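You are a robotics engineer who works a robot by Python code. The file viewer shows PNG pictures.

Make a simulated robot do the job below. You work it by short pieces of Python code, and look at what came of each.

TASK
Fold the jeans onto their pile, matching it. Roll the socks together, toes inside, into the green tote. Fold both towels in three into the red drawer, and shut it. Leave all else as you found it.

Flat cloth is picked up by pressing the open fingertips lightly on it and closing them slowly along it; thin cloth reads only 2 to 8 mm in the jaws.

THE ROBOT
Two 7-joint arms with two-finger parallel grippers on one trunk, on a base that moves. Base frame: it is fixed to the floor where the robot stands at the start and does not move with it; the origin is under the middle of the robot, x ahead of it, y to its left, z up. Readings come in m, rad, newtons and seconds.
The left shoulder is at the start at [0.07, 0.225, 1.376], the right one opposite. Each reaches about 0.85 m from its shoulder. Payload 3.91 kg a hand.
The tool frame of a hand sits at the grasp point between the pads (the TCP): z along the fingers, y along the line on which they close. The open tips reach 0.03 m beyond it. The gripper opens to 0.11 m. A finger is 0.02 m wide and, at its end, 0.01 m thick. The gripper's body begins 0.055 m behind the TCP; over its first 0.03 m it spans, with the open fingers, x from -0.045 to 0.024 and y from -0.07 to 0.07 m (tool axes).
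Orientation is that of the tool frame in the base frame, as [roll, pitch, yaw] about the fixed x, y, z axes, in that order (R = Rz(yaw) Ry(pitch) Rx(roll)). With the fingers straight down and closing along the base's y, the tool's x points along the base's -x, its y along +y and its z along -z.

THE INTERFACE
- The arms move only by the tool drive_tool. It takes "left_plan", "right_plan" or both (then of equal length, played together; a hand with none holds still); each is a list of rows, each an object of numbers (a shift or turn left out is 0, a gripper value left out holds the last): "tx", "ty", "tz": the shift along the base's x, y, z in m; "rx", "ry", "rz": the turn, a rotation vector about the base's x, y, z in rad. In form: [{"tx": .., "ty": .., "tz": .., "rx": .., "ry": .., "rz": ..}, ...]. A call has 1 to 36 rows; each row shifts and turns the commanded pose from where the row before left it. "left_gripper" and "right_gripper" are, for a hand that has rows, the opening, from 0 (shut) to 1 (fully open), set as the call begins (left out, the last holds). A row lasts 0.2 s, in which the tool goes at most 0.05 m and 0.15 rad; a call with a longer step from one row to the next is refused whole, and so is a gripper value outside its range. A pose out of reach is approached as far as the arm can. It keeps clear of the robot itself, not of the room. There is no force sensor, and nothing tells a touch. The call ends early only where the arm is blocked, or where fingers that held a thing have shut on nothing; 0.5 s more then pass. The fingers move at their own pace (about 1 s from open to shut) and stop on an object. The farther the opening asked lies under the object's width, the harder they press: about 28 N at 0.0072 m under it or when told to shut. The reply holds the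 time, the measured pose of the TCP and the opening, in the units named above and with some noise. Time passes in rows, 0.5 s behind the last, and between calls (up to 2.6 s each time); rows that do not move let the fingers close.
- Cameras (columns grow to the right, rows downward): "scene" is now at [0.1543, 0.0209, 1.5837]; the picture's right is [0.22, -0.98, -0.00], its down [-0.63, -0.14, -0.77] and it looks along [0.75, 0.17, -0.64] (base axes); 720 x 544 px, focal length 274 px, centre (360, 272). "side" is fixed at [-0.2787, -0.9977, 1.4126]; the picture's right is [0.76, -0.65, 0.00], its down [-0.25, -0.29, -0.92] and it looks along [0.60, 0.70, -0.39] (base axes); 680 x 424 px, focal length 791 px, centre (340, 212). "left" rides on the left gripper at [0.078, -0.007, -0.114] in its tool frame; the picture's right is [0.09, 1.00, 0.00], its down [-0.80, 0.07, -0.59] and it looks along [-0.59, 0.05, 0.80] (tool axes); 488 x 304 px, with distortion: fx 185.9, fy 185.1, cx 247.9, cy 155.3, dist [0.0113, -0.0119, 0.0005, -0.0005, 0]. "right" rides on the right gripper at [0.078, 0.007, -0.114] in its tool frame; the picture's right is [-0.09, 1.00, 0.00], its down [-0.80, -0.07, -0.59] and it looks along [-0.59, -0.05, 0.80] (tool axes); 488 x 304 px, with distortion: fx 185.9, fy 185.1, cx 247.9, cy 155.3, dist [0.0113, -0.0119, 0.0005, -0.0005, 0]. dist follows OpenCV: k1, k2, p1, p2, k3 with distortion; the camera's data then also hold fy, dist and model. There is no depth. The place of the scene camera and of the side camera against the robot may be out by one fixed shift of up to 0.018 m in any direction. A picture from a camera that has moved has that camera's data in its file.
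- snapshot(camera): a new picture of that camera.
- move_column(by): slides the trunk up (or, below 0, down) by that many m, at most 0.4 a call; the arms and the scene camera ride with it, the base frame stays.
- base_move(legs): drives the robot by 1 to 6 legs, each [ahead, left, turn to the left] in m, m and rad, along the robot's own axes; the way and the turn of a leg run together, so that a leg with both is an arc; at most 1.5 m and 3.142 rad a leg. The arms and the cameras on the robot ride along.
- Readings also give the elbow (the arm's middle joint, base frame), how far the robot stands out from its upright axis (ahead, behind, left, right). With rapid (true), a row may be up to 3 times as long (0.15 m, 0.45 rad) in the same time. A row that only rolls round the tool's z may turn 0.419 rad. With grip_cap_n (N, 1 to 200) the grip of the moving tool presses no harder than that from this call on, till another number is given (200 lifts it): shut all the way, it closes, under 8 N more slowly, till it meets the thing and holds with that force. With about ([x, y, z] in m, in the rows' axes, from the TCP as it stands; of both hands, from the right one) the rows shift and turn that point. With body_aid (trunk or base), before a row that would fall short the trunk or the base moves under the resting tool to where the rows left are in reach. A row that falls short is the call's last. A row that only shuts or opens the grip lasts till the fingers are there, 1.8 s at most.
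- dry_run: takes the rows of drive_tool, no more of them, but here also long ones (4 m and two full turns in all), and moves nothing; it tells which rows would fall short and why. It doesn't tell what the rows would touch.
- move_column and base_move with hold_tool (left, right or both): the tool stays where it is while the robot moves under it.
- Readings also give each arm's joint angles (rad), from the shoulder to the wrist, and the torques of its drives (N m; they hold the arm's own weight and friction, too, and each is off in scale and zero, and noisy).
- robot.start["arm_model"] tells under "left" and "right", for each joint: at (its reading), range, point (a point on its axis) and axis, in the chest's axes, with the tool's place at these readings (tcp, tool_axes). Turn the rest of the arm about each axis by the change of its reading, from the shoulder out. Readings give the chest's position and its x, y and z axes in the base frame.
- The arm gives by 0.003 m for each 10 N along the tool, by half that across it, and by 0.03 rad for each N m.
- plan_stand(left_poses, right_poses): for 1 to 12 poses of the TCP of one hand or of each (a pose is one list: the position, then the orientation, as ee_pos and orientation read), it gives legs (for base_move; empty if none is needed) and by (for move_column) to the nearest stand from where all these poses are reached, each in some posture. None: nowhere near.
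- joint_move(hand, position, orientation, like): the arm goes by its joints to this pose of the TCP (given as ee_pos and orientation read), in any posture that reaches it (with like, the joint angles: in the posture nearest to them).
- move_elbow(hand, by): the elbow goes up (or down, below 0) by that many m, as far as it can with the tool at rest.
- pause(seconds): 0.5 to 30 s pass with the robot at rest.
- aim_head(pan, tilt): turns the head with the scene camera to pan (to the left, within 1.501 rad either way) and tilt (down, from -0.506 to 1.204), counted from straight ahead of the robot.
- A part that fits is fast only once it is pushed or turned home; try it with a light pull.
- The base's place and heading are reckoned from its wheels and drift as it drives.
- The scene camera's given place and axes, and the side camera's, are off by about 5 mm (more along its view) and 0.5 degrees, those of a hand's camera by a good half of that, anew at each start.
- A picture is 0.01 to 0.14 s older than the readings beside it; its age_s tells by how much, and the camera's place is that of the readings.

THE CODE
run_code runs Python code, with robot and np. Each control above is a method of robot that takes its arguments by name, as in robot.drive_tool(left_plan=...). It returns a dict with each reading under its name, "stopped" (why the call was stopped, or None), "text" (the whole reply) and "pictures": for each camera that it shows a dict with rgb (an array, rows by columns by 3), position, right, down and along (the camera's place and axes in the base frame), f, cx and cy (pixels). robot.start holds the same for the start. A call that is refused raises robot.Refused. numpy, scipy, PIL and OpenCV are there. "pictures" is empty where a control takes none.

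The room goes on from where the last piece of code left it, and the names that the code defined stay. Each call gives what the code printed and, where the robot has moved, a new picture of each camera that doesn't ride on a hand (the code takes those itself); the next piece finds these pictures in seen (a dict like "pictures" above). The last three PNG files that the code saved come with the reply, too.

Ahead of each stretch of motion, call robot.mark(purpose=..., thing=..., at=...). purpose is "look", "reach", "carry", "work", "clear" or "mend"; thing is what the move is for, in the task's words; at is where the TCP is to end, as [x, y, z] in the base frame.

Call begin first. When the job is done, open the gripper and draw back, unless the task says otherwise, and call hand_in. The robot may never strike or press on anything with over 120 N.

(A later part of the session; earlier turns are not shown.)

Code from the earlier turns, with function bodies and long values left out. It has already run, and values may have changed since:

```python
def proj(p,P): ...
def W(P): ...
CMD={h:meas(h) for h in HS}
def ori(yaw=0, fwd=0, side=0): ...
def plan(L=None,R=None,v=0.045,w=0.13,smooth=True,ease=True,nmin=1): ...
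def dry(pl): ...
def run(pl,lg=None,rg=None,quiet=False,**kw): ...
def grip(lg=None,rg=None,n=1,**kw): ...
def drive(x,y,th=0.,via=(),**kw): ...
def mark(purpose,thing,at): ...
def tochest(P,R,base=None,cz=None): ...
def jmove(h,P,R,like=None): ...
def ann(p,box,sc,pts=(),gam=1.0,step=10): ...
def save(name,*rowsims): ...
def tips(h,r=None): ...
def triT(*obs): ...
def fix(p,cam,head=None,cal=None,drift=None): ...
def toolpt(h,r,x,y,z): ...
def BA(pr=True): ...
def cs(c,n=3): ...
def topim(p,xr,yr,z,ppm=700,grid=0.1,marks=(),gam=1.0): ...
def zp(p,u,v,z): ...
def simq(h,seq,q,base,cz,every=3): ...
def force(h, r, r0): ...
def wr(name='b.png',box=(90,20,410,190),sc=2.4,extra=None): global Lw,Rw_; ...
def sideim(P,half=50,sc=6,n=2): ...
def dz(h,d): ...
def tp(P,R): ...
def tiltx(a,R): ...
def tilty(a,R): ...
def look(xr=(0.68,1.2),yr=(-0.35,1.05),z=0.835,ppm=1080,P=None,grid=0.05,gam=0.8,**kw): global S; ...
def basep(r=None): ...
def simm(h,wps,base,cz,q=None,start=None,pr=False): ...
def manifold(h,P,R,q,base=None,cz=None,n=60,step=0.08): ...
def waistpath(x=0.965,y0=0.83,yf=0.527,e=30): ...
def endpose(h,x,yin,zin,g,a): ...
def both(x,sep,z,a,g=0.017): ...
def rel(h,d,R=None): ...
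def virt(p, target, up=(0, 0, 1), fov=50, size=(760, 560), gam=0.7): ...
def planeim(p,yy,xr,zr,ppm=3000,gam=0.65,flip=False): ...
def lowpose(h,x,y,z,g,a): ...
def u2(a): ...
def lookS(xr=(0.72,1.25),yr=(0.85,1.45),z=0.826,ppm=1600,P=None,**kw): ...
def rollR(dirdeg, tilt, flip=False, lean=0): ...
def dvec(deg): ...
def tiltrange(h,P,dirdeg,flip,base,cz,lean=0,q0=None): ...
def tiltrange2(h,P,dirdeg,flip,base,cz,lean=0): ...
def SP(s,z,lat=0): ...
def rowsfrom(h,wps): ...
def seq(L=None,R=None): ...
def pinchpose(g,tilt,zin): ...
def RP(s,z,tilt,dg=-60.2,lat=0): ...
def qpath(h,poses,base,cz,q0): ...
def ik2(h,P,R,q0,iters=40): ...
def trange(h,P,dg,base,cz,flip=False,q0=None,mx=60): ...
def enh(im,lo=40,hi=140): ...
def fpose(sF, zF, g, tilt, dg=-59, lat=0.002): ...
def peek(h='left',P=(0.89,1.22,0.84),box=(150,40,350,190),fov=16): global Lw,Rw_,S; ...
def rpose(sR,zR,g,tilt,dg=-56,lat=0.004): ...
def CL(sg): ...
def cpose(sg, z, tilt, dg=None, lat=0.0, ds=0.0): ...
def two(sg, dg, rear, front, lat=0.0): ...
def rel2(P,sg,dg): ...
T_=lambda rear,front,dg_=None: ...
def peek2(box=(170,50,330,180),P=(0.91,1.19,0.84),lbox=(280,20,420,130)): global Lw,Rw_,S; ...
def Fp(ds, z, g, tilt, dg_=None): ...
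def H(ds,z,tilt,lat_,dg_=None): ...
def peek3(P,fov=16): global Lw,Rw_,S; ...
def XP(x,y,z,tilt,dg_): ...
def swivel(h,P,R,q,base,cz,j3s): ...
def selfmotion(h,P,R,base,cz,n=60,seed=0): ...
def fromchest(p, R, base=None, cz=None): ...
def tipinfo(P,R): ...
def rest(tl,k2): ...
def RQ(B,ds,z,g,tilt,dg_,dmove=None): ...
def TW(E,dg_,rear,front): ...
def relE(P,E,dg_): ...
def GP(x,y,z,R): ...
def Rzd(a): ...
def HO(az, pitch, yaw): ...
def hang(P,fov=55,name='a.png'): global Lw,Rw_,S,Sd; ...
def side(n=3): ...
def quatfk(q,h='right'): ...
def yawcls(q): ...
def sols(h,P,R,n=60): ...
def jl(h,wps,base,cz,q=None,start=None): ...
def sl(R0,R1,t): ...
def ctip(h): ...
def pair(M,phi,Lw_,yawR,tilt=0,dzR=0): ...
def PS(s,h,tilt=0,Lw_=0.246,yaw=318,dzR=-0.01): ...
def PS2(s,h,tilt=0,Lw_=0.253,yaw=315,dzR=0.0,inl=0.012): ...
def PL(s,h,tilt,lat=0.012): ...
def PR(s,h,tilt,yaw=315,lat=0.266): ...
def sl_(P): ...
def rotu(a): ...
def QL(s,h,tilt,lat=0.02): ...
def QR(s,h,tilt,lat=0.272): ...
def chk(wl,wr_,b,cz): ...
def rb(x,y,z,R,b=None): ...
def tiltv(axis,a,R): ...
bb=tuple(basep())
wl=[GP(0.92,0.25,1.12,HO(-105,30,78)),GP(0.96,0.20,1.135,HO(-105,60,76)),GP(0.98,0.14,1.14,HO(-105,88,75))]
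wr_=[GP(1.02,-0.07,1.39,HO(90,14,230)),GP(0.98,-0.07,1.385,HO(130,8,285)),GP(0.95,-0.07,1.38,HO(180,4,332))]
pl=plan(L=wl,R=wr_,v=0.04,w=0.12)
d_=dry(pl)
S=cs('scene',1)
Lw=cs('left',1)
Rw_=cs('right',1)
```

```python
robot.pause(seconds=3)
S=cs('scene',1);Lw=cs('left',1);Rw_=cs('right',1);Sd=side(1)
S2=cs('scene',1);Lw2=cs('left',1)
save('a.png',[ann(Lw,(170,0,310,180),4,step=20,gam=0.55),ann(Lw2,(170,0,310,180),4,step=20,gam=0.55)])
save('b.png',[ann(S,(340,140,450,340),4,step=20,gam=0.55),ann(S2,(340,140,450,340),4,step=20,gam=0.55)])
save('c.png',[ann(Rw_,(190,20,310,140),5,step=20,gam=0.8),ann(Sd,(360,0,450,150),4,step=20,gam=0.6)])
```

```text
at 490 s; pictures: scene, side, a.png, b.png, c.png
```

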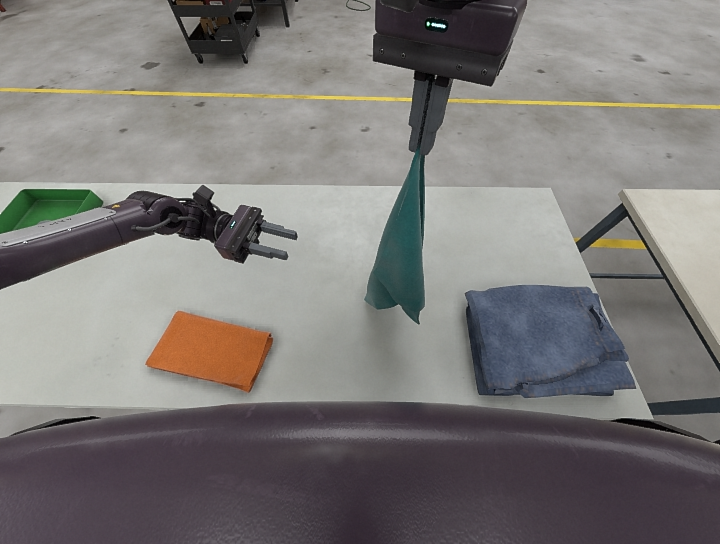

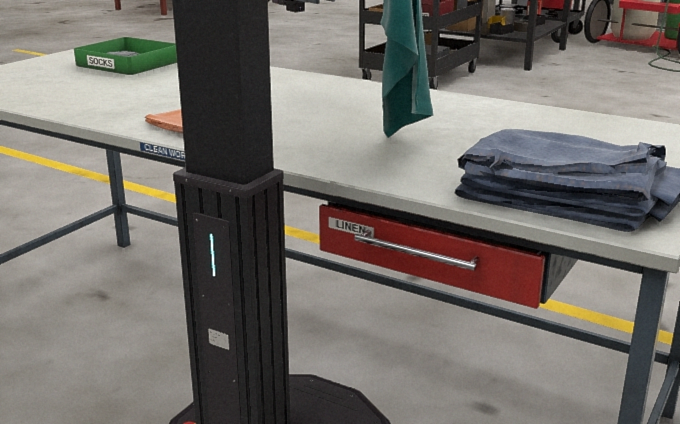

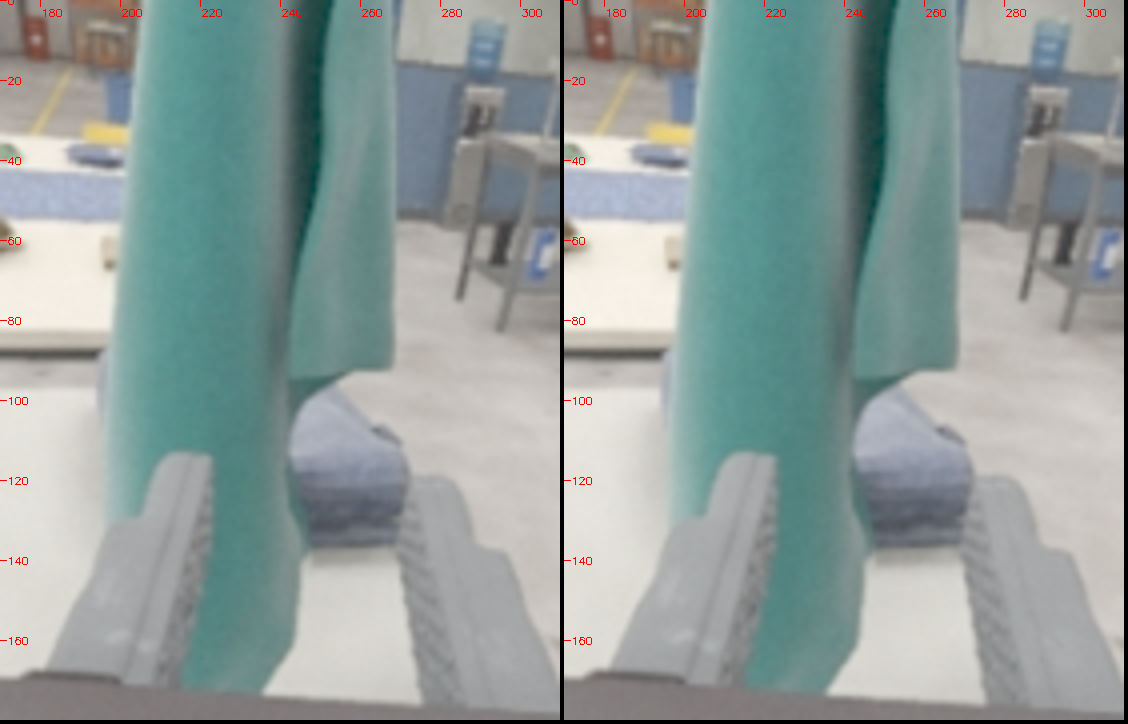

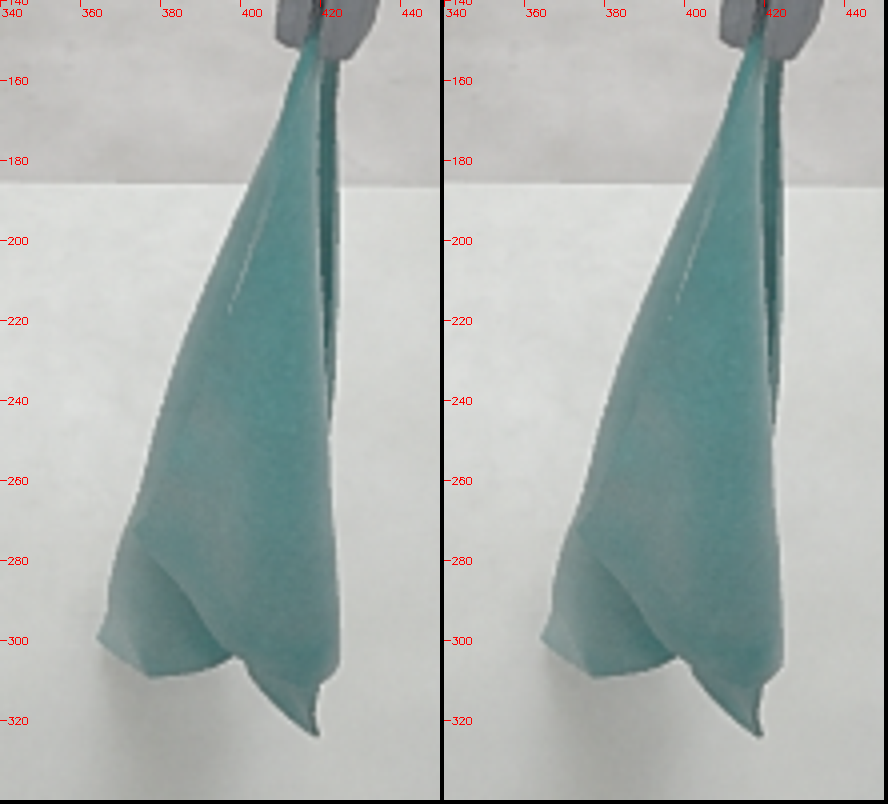

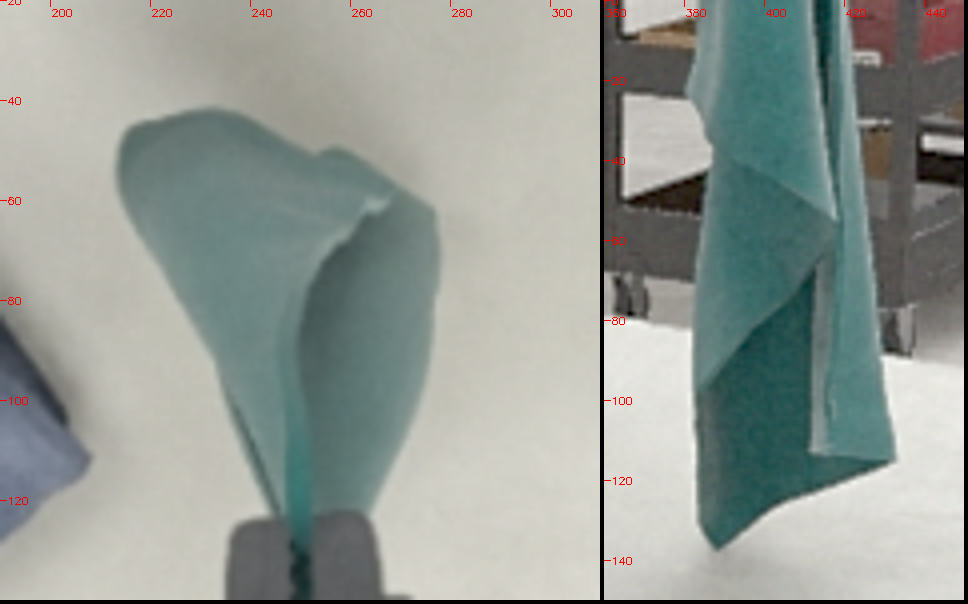

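```python
print(triT((S,373,271),(Lw,242,93.5)),triT((S,373,271),(Rw_,268,58)),triT((Lw,242,93.5),(Rw_,268,58)))
Bt=triT((S,373,271),(Lw,242,93.5),(Rw_,268,58));print(Bt)
for uv in [(378,277),(383,283),(388,290),(393,298)]:
    for z in (1.11,1.10):
        P=zp(S,*uv,z);print(uv,z,np.round(P,3),np.round(proj(Lw,W(P)),1),np.round(proj(Rw_,W(P)),1))
print('C',triT((S,419,324),(Sd,388,137)))
save('a.png',[topim(Rw_,(0.84,1.04),(-0.16,0.04),1.11,4000)])
```

```text
(array([ 0.9436, -0.0256,  1.106 ]), [0.0005, 0.0005]) (array([ 0.94  , -0.0287,  1.1108]), [0.0035, 0.0035]) (array([ 0.9413, -0.0325,  1.1035]), [0.0009, 0.0009])
(array([ 0.9422, -0.0289,  1.1052]), [0.0037, 0.001, 0.0039])
(378, 277) 1.11 [ 0.927 -0.035  1.11 ] [250.7  89.3] [263.6  52.7]
(378, 277) 1.1 [ 0.932 -0.036  1.1  ] [247.   94.9] [264.5  55.1]
(383, 283) 1.11 [ 0.914 -0.044  1.11 ] [256.6  87.3] [255.8  49.1]
(383, 283) 1.1 [ 0.919 -0.045  1.1  ] [253.   92.8] [256.8  51.5]
(388, 290) 1.11 [ 0.898 -0.053  1.11 ] [263.1  85.6] [247.6  44.4]
(388, 290) 1.1 [ 0.903 -0.054  1.1  ] [259.7  90.8] [248.7  46.9]
(393, 298) 1.11 [ 0.881 -0.062  1.11 ] [270.2  84. ] [238.9  38.7]
(393, 298) 1.1 [ 0.886 -0.063  1.1  ] [266.9  89.1] [240.1  41.2]
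C (array([ 0.8781, -0.1212,  0.8947]), [0.038, 0.038])
at 490 s; pictures: a.png
```

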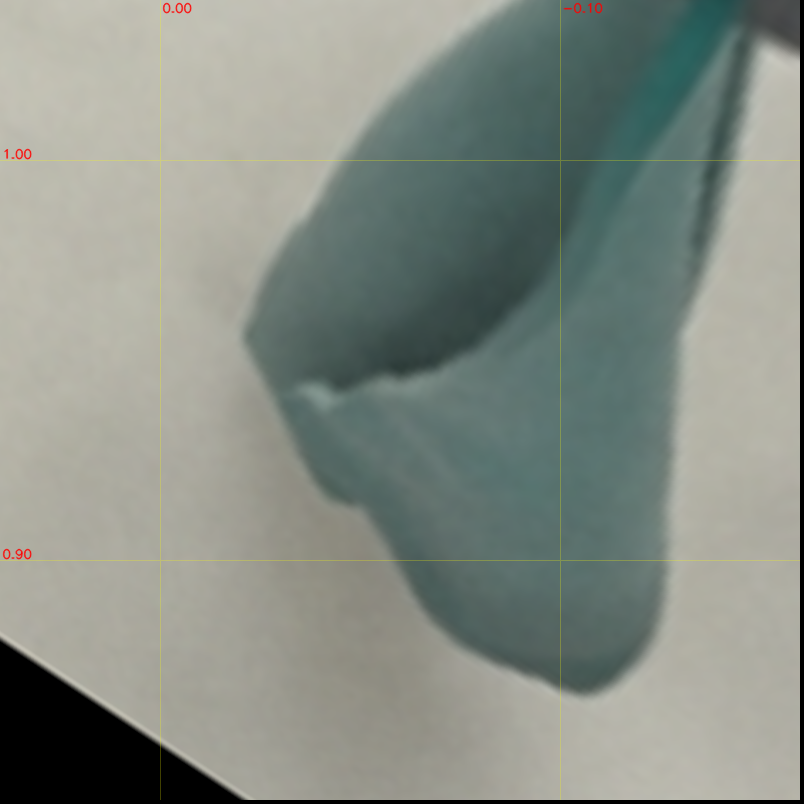

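```python
B=np.array([0.942,-0.029,1.105])
az=-124
d=np.array([np.cos(np.radians(az)),np.sin(np.radians(az)),0]); n=np.array([-d[1],d[0],0]);print(n)
RL=HO(az,88,az+180)
up=np.array([0,0,0.015])
w1=[tp(B-0.075*d-0.011*n+up+np.array([0,0,0.004]),HO(az+4,88,az+184)),tp(B-0.018*d-0.011*n+up,RL)]
w2=[tp(B+0.036*d-0.013*n+up,RL)]
chk(w1+w2,[],tuple(basep()),1.426)
print(dry(plan(L=w1+w2,v=0.025))['text'][:300])
```

```text
[ 0.829  -0.5592  0.    ]
left 0 [ 1.25  0.62 -1.85  1.19 -0.5   1.45 -2.6 ] 0.0001
left 1 [ 1.22  0.55 -1.84  1.25 -0.51  1.36 -2.59] 0.0
left 2 [ 1.16  0.54 -1.76  1.37 -0.5   1.21 -2.56] 0.0
DRY 11 rows: every row is in reach
every row is in reach
at 490 s; pictures: scene, side
```

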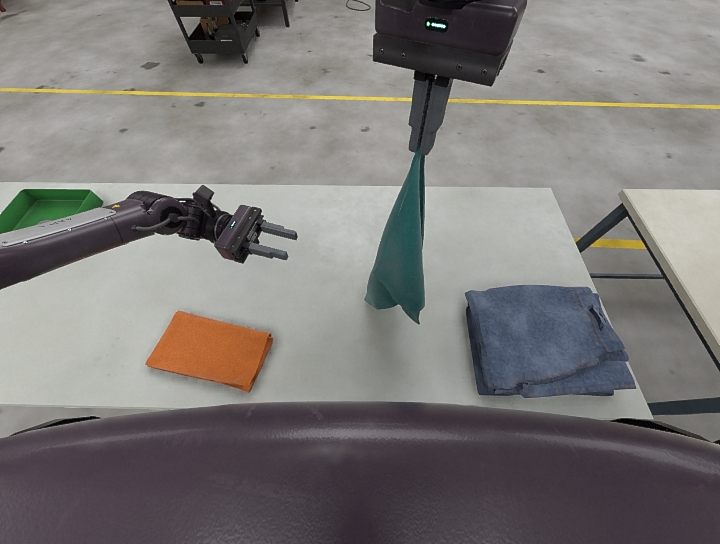

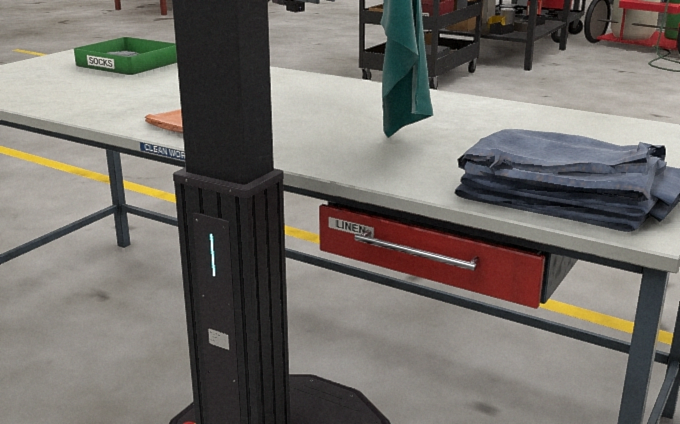

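```python
az=-129
d=np.array([np.cos(np.radians(az)),np.sin(np.radians(az)),0]); n=np.array([-d[1],d[0],0])
RL=HO(az,88,az+180)
w1=[tp(B-0.075*d-0.018*n+up+np.array([0,0,0.004]),HO(az+5,88,az+185)),tp(B-0.02*d-0.012*n+up,RL)]
pl=plan(L=w1,v=0.028,w=0.09)
d_=dry(pl);print(d_['text'][:200])
mark('reach','teal towel, second corner',B+up)
Lw0=Lw
if 'every row' in d_['text']: run(pl,lg=0.036,quiet=True)
S=cs('scene',1);Lw=cs('left',2);Rw_=cs('right',1)
print(proj(Lw,W(B)))
save('a.png',[ann(Lw,(150,0,370,220),4,step=20,gam=0.55)])
save('b.png',[ann(S,(300,180,450,340),4,step=20,gam=0.55),ann(Rw_,(200,0,340,140),4,step=20,gam=0.8)])
```

```text
DRY 8 rows: every row is in reach
every row is in reach
[236.7797 130.4111]
at 493 s; pictures: scene, side, a.png, b.png
```

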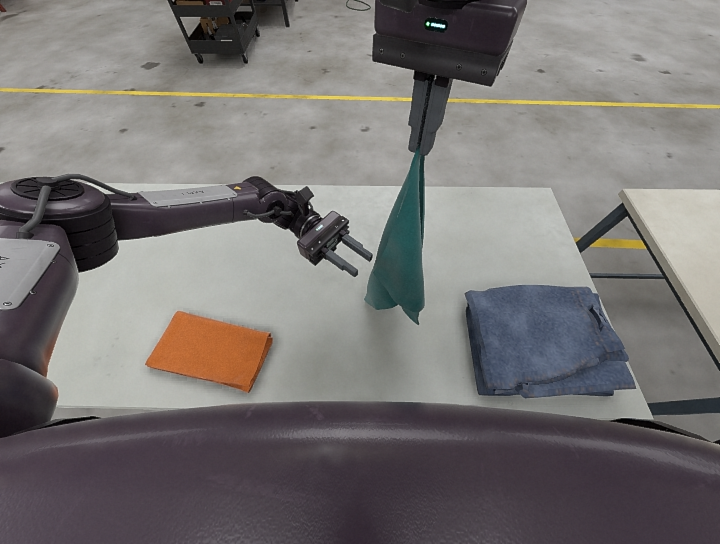

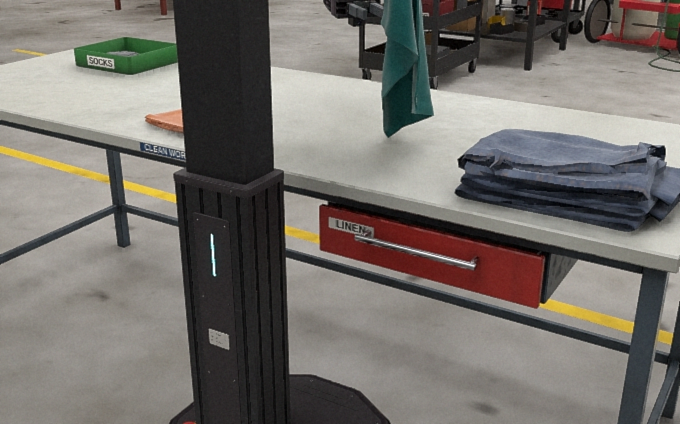

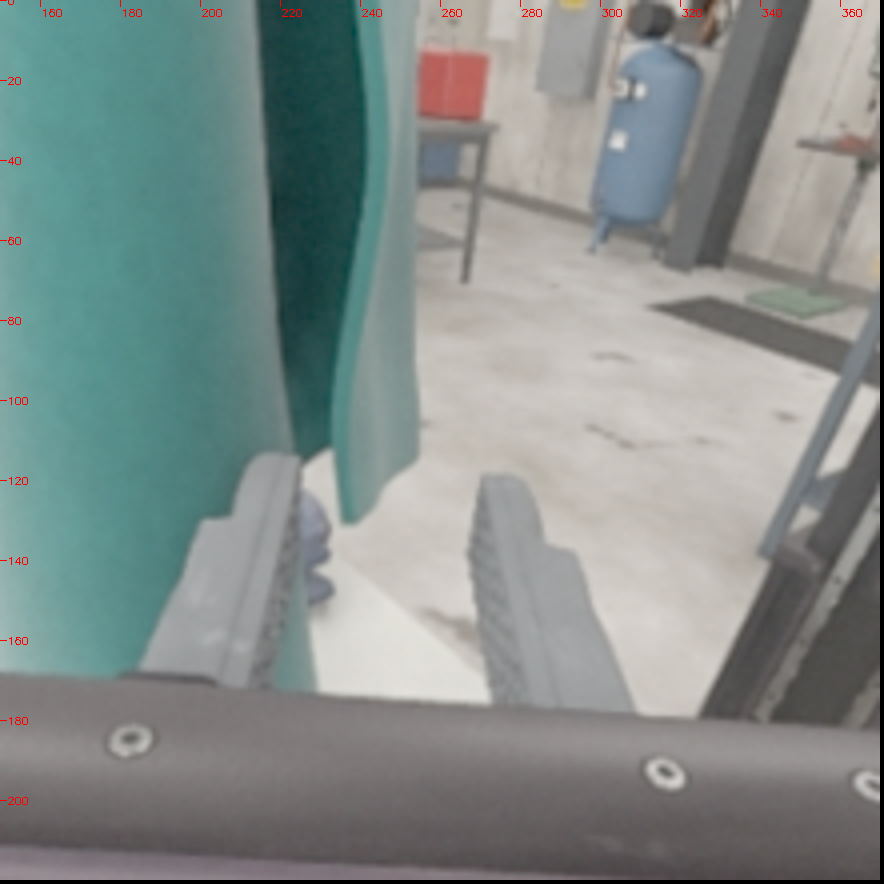

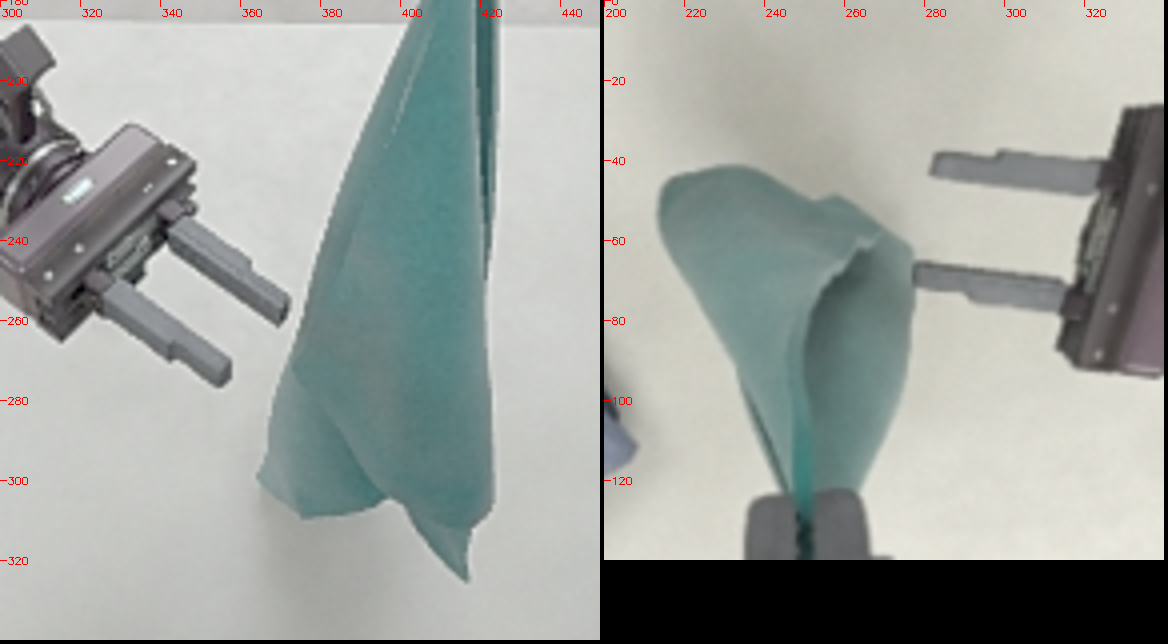

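```python
pl=plan(L=[tp(B+0.005*d-0.0135*n+up,RL),tp(B+0.039*d-0.0125*n+up,RL)],v=0.013,w=0.09)
run(pl,quiet=True)
S=cs('scene',1);Lw=cs('left',1);Rw_=cs('right',1)
save('a.png',[ann(Lw,(150,0,370,220),4,step=20,gam=0.55)])
save('b.png',[ann(S,(300,180,450,340),4,step=20,gam=0.55),ann(Rw_,(200,0,340,140),4,step=20,gam=0.8)])
```

```text
at 495 s; pictures: scene, side, a.png, b.png
```

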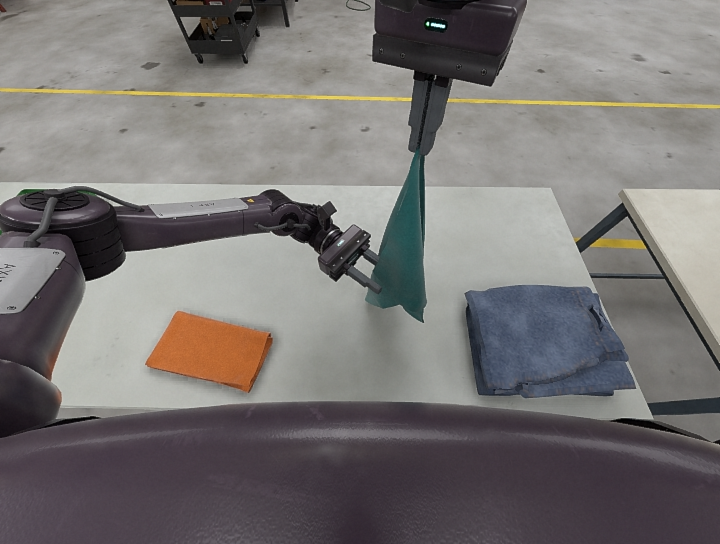

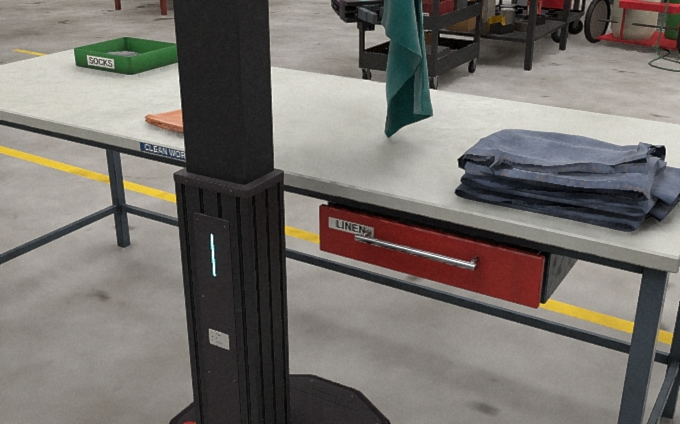

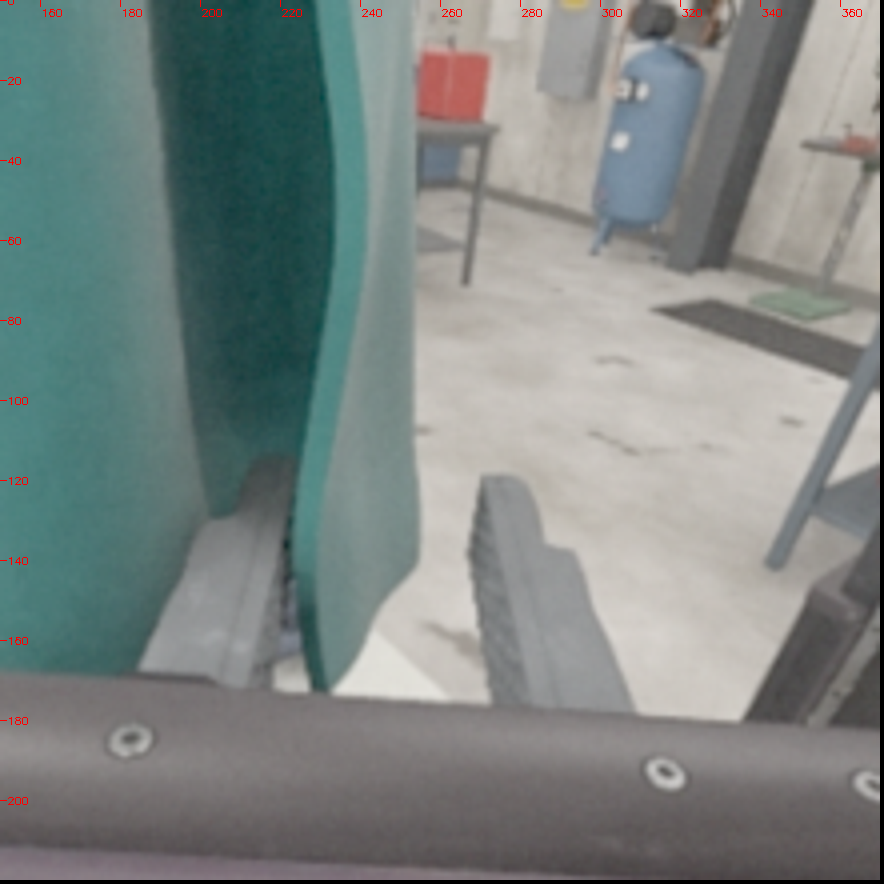

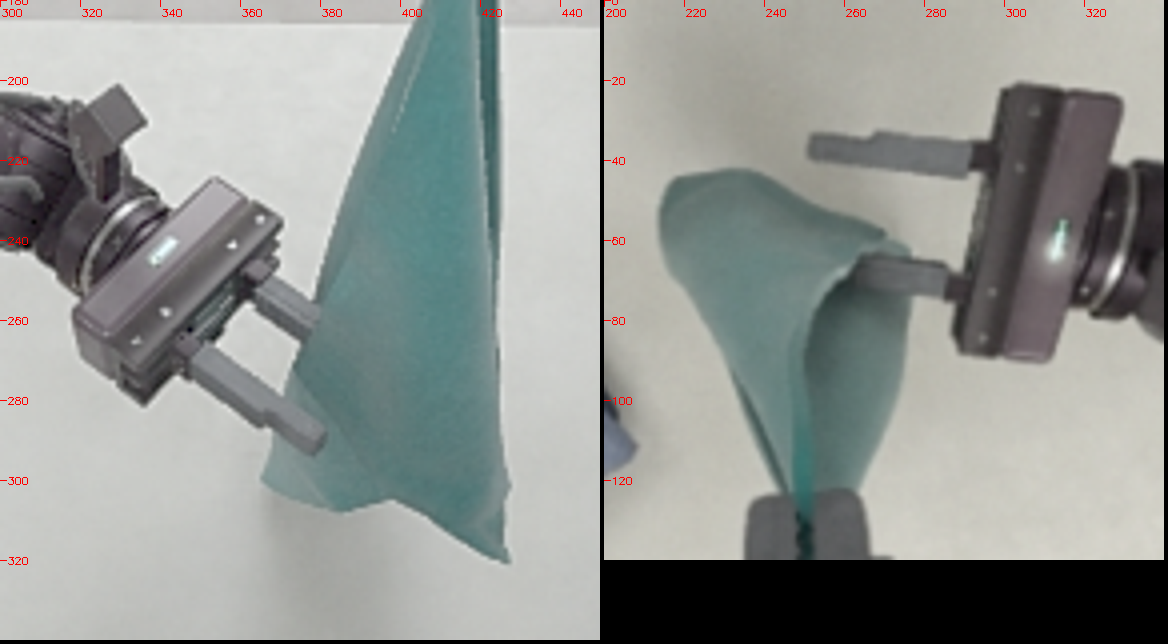

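```python
run(seq([tp(B+0.035*d-0.010*n+up,RL),tp(B+0.031*d-0.008*n+up,RL),tp(B+0.031*d-0.008*n+up,RL),tp(B+0.031*d-0.008*n+up,RL)],None),lg=0,grip_cap_n=18)
Lw=cs('left',1)
save('a.png',[ann(Lw,(150,40,370,220),3,step=20,gam=0.55)])
A0=ctip('right');B0=ctip('left');print(A0,B0,np.linalg.norm(A0-B0))
RA0=CMD['right'][1].copy();RB0=CMD['left'][1].copy()
phi=90
u0=(B0-A0);L0=np.linalg.norm(u0);u0/=L0
u1=np.array([0,1.,0])
M1=np.array([1.12,0.0,1.315]);L1=0.252
A1=M1-L1/2*u1+np.array([0,0,0.004])
RA1=tiltv((0,1,0),-12,HO(90,28,270));RB1=tiltv((0,1,0),-12,ori(90));print(RA1[:,2],RB1[:,2])
om=np.arccos(u0@u1)
N=20
Ls=[];Rs=[]
for i in range(1,N+1):
    t=i/N; t=0.35*t+0.65*(3*t*t-2*t**3)
    u=(np.sin((1-t)*om)*u0+np.sin(t*om)*u1)/np.sin(om)
    A=A0+(A1-A0)*np.array([t,t,t**3])
    Lt=L0+(L1-L0)*t-0.012*np.sin(np.pi*t)
    Ls.append(tp(A+Lt*u,sl(RB0,RB1,t)));Rs.append(tp(A,sl(RA0,RA1,t)))
pl=seq(Ls,Rs)
d_=dry(pl);print(d_['text'][:400])
bb=tuple(basep())
print(simm('left',Ls,bb,1.426));print(simm('right',Rs,bb,1.426))
```

```text
t 498.7 stopped None base [ 0.5348 -0.0019  0.0003] chest z 1.4259
  left [ 0.9377 -0.0276  1.1211] err [ 2.5911 -2.872   0.053 ] aerr 0.004 open 0.0117 z [-0.6277 -0.7776 -0.0366] y [-0.778   0.6282 -0.0033]
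     q [1.243, 0.471, -1.873, 1.29, -0.431, 1.326, -2.529] tau [15.42, -0.39, 7.3, 0.77, 0.91, 1.01, -0.09] elb [0.8619 0.3417 1.332 ]
  right [ 0.955  -0.0741  1.4092] err [ 2.9479 -4.1019 -0.7269] aerr 0.002 open 0.0024 z [-0.0686  0.0009 -0.9976] y [ 0.4698  0.8822 -0.0315]
     q [2.758, 0.243, -2.265, 1.785, -1.049, 1.108, -2.82] tau [12.79, 3.59, 3.06, -5.4, -0.09, 0.17, -0.15] elb [ 0.7248 -0.2842  1.695 ]
[ 0.95 -0.07  1.38] [ 0.9163 -0.0481  1.12  ] 0.26309493864293987
[ 0.1836  0.4695 -0.8637] [ 0.2079  0.     -0.9781]
DRY 20 rows: every row is in reach
every row is in reach
(array([ 2.2717,  0.348 , -2.0956,  1.4093, -1.3093,  0.5102, -2.1365]), np.float64(0.00019526840777223087), array([0.2918, 0.3121, 0.1789]))
(array([ 2.2799,  0.6867, -2.1761,  1.5647, -0.8486,  0.6815, -2.0922]), np.float64(0.00018539784845731508), array([ 0.2568, -0.4015,  0.1505]))
at 499 s; pictures: scene, side, a.png
```

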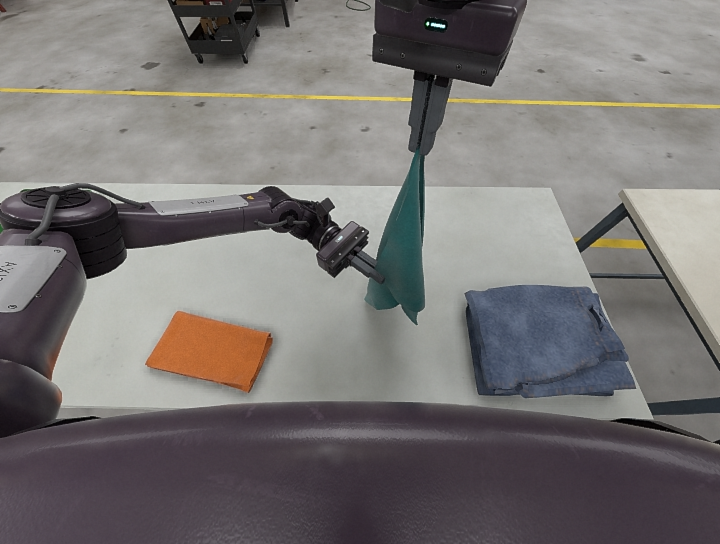

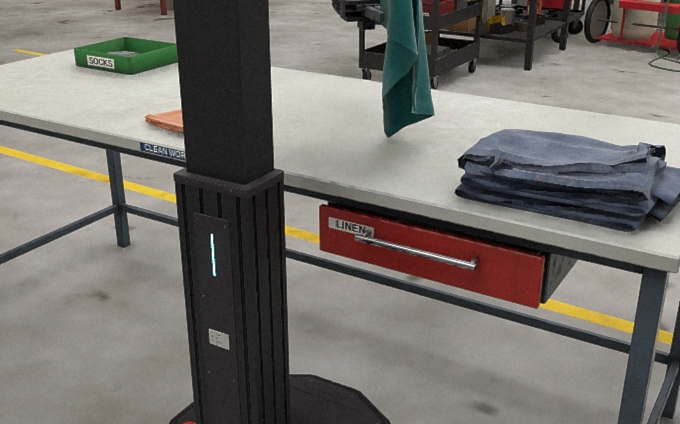

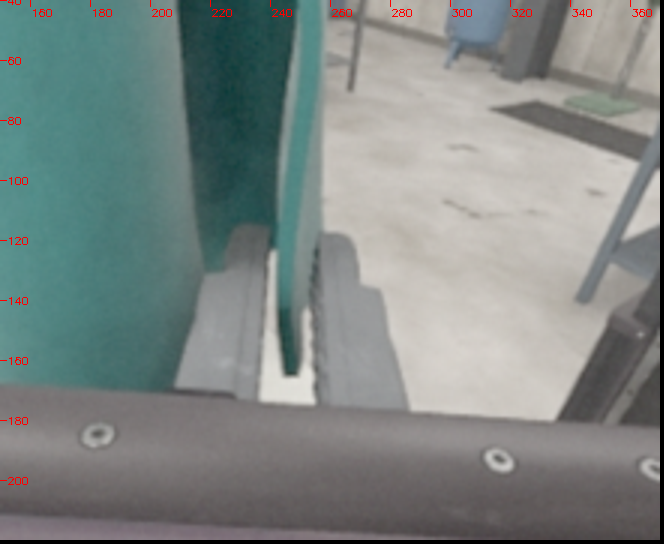

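```python
grip(lg=0.0,grip_cap_n=20)
Lw=cs('left',1)
save('a.png',[ann(Lw,(150,40,370,220),3,step=20,gam=0.55)])
```

```text
t 500.9 stopped None base [ 0.5348 -0.0018  0.0003] chest z 1.4259
  left [ 0.9377 -0.0278  1.1213] err [ 2.5386 -3.065   0.253 ] aerr 0.004 open 0.0033 z [-0.6278 -0.7777 -0.0327] y [-0.778   0.6282 -0.0025]
     q [1.241, 0.471, -1.873, 1.288, -0.429, 1.328, -2.527] tau [15.89, -0.19, 7.7, 1.28, 0.8, 0.93, -0.06] elb [0.8619 0.3417 1.331 ]
  right [ 0.9551 -0.074   1.4092] err [ 2.9742 -4.0054 -0.7269] aerr 0.002 open 0.0024 z [-0.0686  0.0009 -0.9976] y [ 0.4698  0.8822 -0.0315]
     q [2.758, 0.243, -2.265, 1.785, -1.049, 1.108, -2.82] tau [13.29, 3.73, 3.04, -5.27, -0.12, 0.16, -0.14] elb [ 0.7248 -0.2842  1.695 ]
at 501 s; pictures: scene, side, a.png
```

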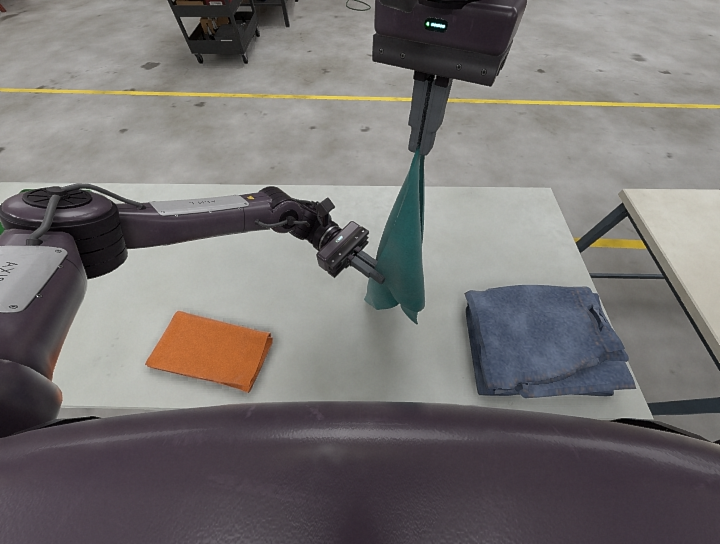

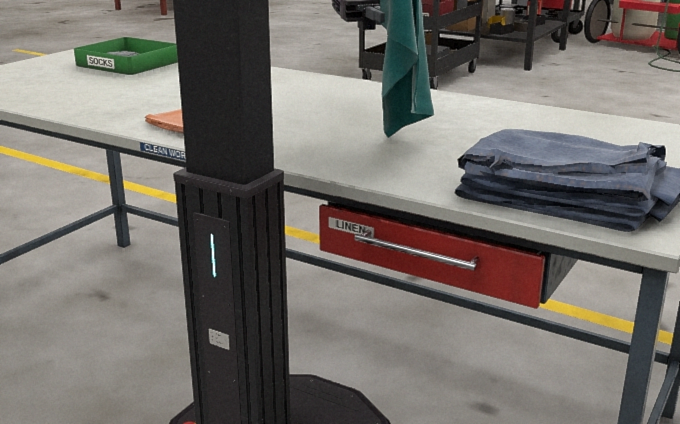

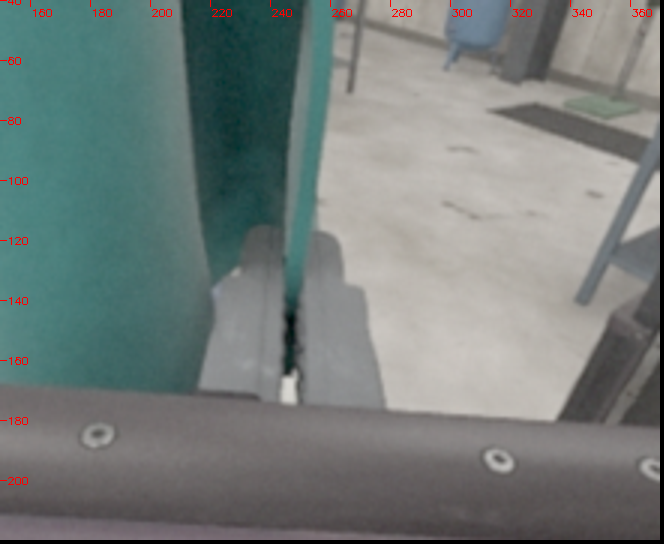

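```python
M1=np.array([1.13,0.03,1.315]);L1=0.253
A1=M1-L1/2*u1+np.array([0,0,0.004])
N=21
Ls=[];Rs=[]
for i in range(1,N+1):
    t=i/N; t=0.3*t+0.7*(3*t*t-2*t**3)
    u=(np.sin((1-t)*om)*u0+np.sin(t*om)*u1)/np.sin(om)
    A=A0+(A1-A0)*np.array([t,t,t**3])
    Lt=L0+(L1-L0)*t-0.012*np.sin(np.pi*t)
    Ls.append(tp(A+Lt*u,sl(RB0,RB1,t)));Rs.append(tp(A,sl(RA0,RA1,t)))
pl=seq(Ls,Rs)
d_=dry(pl);print(d_['text'][:200])
if 'every row' in d_['text']:
    mark('work','teal towel: spread it',A1)
    run(pl)
S=cs('scene',1);Lw=cs('left',1);Rw_=cs('right',1)
save('a.png',[Lw['rgb'],Rw_['rgb']])
save('b.png',[ann(S,(260,60,460,290),4,step=20,gam=0.55)])
```

```text
DRY 21 rows: every row is in reach
every row is in reach
t 506.8 stopped None base [ 0.5358 -0.0026  0.0003] chest z 1.4264
  left [1.1257 0.1532 1.3479] err [ 1.9233 -3.3268 -0.4444] aerr 0.007 open 0.0033 z [ 0.2042  0.0045 -0.9789] y [-0.9789  0.0028 -0.2041]
     q [2.299, 0.384, -2.154, 1.401, -1.292, 0.529, -2.196] tau [15.97, 0.01, 6.31, -5.94, 0.32, -0.18, -0.01] elb [0.8217 0.3195 1.608 ]
  right [ 1.1269 -0.1132  1.3442] err [ 2.4147 -2.6044 -0.7096] aerr 0.004 open 0.0024 z [ 0.1828  0.467  -0.8651] y [ 0.9786 -0.0018  0.2058]
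     q [2.244, 0.621, -2.126, 1.527, -0.852, 0.66, -2.051] tau [18.46, -0.2, 7.2, -2.66, 0.87, 0.07, -0.04] elb [ 0.8076 -0.3876  1.577 ]
at 507 s; pictures: scene, side, a.png, b.png
```

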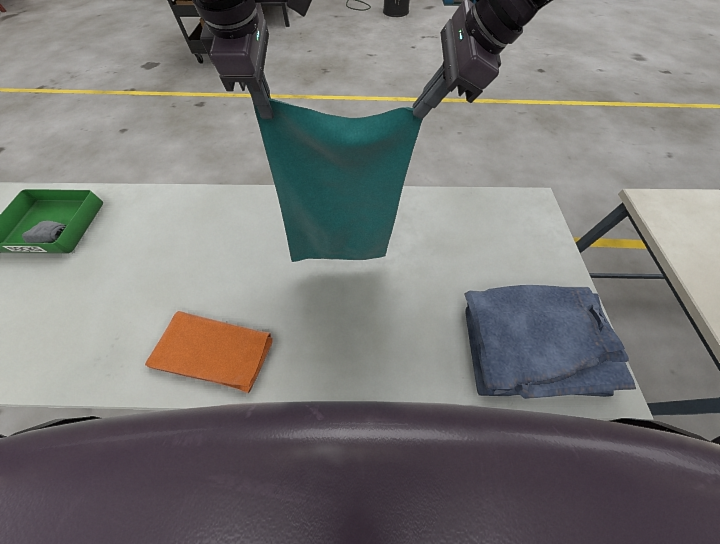

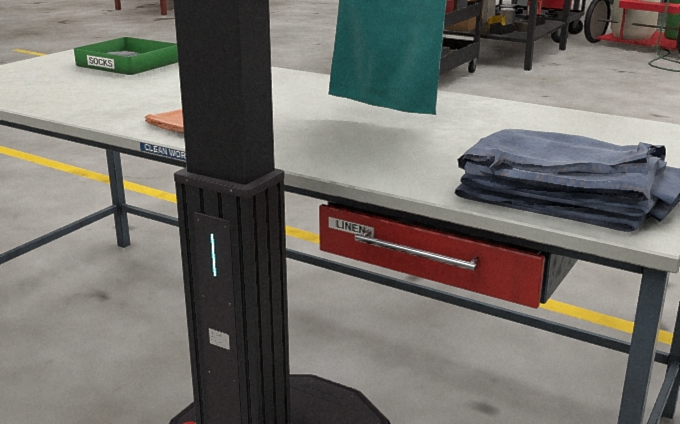

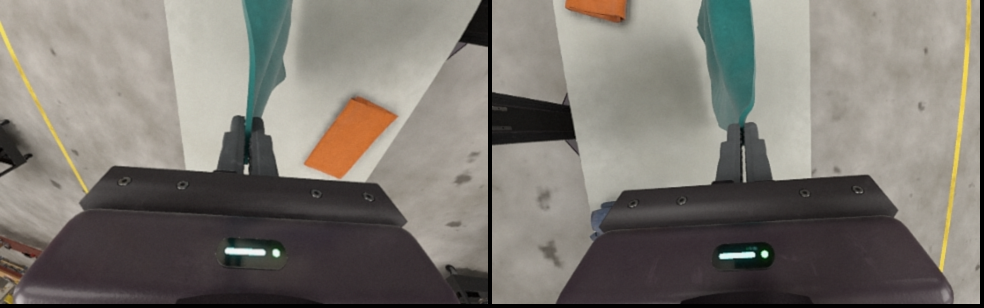

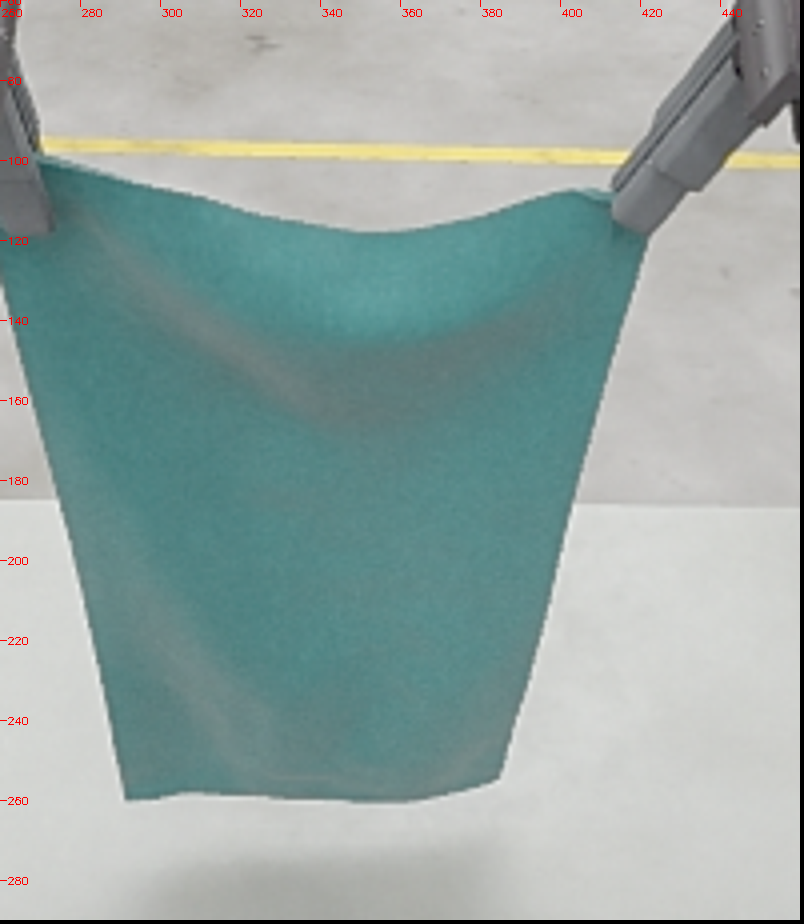

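```python
S=cs('scene',1);Sd=side(1)
save('a.png',[ann(S,(270,220,410,280),6,step=10,gam=0.55)],[ann(Sd,(315,70,455,130),6,step=10,gam=0.6)])
S=cs('scene',1);Sd=side(1)
save('b.png',[ann(S,(270,220,410,280),6,step=10,gam=0.55)],[ann(Sd,(315,70,455,130),6,step=10,gam=0.6)])
```

```text
at 509 s; pictures: a.png, b.png
```

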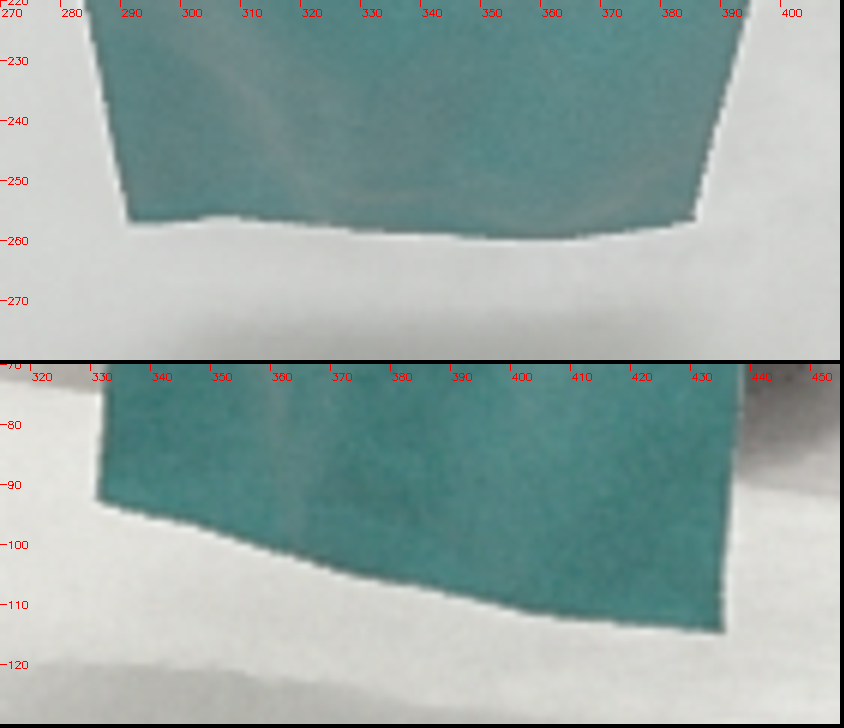

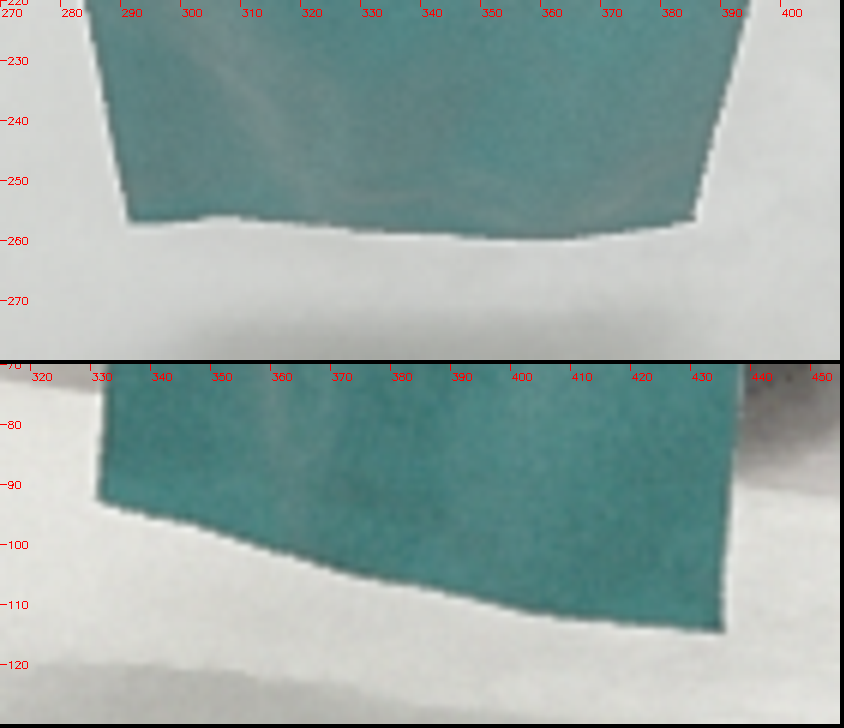

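```python
C_=triT((S,291.5,257),(Sd,331,92.5));D_=triT((S,386,256.5),(Sd,435.5,114.5));print(C_,D_,np.linalg.norm(C_[0]-D_[0]))
print(ctip('left'),ctip('right'))
print('pile left edge',zp(S,466,293,0.92),zp(S,479,395,0.83), 'orange', zp(S,272,336,0.83),zp(S,249,393,0.83))
```

```text
(array([1.121 , 0.214 , 0.8805]), [0.0025, 0.0025]) (array([ 1.1332, -0.0788,  0.8632]), [0.0023, 0.0023]) 0.2935553465620258
[1.13   0.1565 1.319 ] [ 1.13   -0.0965  1.319 ]
pile left edge [ 0.9815 -0.2845  0.92  ] [ 0.7385 -0.3015  0.83  ] orange [0.8905 0.2495 0.83  ] [0.7425 0.2849 0.83  ]
at 509 s; pictures: none, as the robot has not moved
```

```python
phi=90;f_=np.array([1.,0,0]);u_=np.array([0,1.,0])
Cc=np.array([1.09,0.178,0.822])
def PL(s,h,tilt,lat=0.015): return tp(Cc-lat*u_-s*f_+np.array([0,0,h]),rotu(tilt)@ori(phi))
def PR(s,h,tilt,lat=0.283,lean=28): return tp(Cc-lat*u_-s*f_+np.array([0,0,h]),rotu(tilt)@HO(phi,lean,phi+180))
path=[(-0.033,0.478,-12),(-0.002,0.456,-12),(0.045,0.424,-10),(0.115,0.36,-6),(0.21,0.264,-3),(0.30,0.17,0)]
wl=[PL(*p) for p in path];wr_=[PR(p[0],p[1]+0.016,p[2],0.281) for p in path]
pl=plan(L=wl,R=wr_,v=0.03)
d_=dry(pl);print(d_['text'][:300])
pth=[(0.302,0.13,5),(0.272,0.09,15),(0.235,0.05,25),(0.21,0.022,32)]
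chk(wl+[PL(*p) for p in pth],wr_+[PR(*p) for p in pth],tuple(basep()),1.426)
```

```text
DRY 18 rows: every row is in reach
every row is in reach
left 0 [ 2.27  0.44 -2.16  1.47 -1.26  0.48 -2.17] 0.0
left 1 [ 2.28  0.52 -2.13  1.64 -1.24  0.41 -2.08] 0.0
left 2 [ 2.27  0.61 -2.12  1.84 -1.23  0.35 -1.97] 0.0
left 3 [ 2.19  0.69 -2.15  2.08 -1.19  0.24 -1.83] 0.0002
left 4 [ 2.01  0.73 -2.25  2.31 -1.07 -0.05 -1.67] 0.0002
left 5 [ 1.72  0.65 -2.4   2.34 -0.92 -0.39 -1.63] 0.0
left 6 [ 1.61  0.61 -2.42  2.2  -0.85 -0.32 -1.73] 0.0
left 7 [ 1.53  0.52 -2.39  1.89 -0.84 -0.02 -1.87] 0.0
left 8 [ 1.41  0.36 -2.39  1.49 -0.87  0.31 -2.01] 0.0001
left 9 [ 1.29  0.19 -2.44  1.12 -0.91  0.59 -2.14] 0.0001
right 0 [ 2.24  0.65 -2.13  1.56 -0.85  0.65 -2.06] 0.0001
right 1 [ 2.24  0.73 -2.12  1.71 -0.84  0.56 -2.02] 0.0
right 2 [ 2.23  0.83 -2.13  1.9  -0.83  0.48 -1.96] 0.0
right 3 [ 2.17  0.95 -2.19  2.12 -0.79  0.33 -1.92] 0.0002
right 4 [ 1.99  1.04 -2.33  2.34 -0.67  0.04 -1.98] 0.0
right 5 [ 1.68  1.04 -2.49  2.36 -0.44 -0.25 -2.19] 0.0
right 6 [ 1.52  0.91 -2.48  2.17 -0.35 -0.16 -2.2 ] 0.0
right 7 [ 1.44  0.75 -2.41  1.89 -0.4   0.13 -2.09] 0.0
right 8 [ 1.33  0.56 -2.37  1.52 -0.44  0.45 -2.04] 0.0001
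right 9 [ 1.23  0.41 -2.37  1.19 -0.48  0.71 -2.03] 0.0001
at 509 s; pictures: scene, side
```

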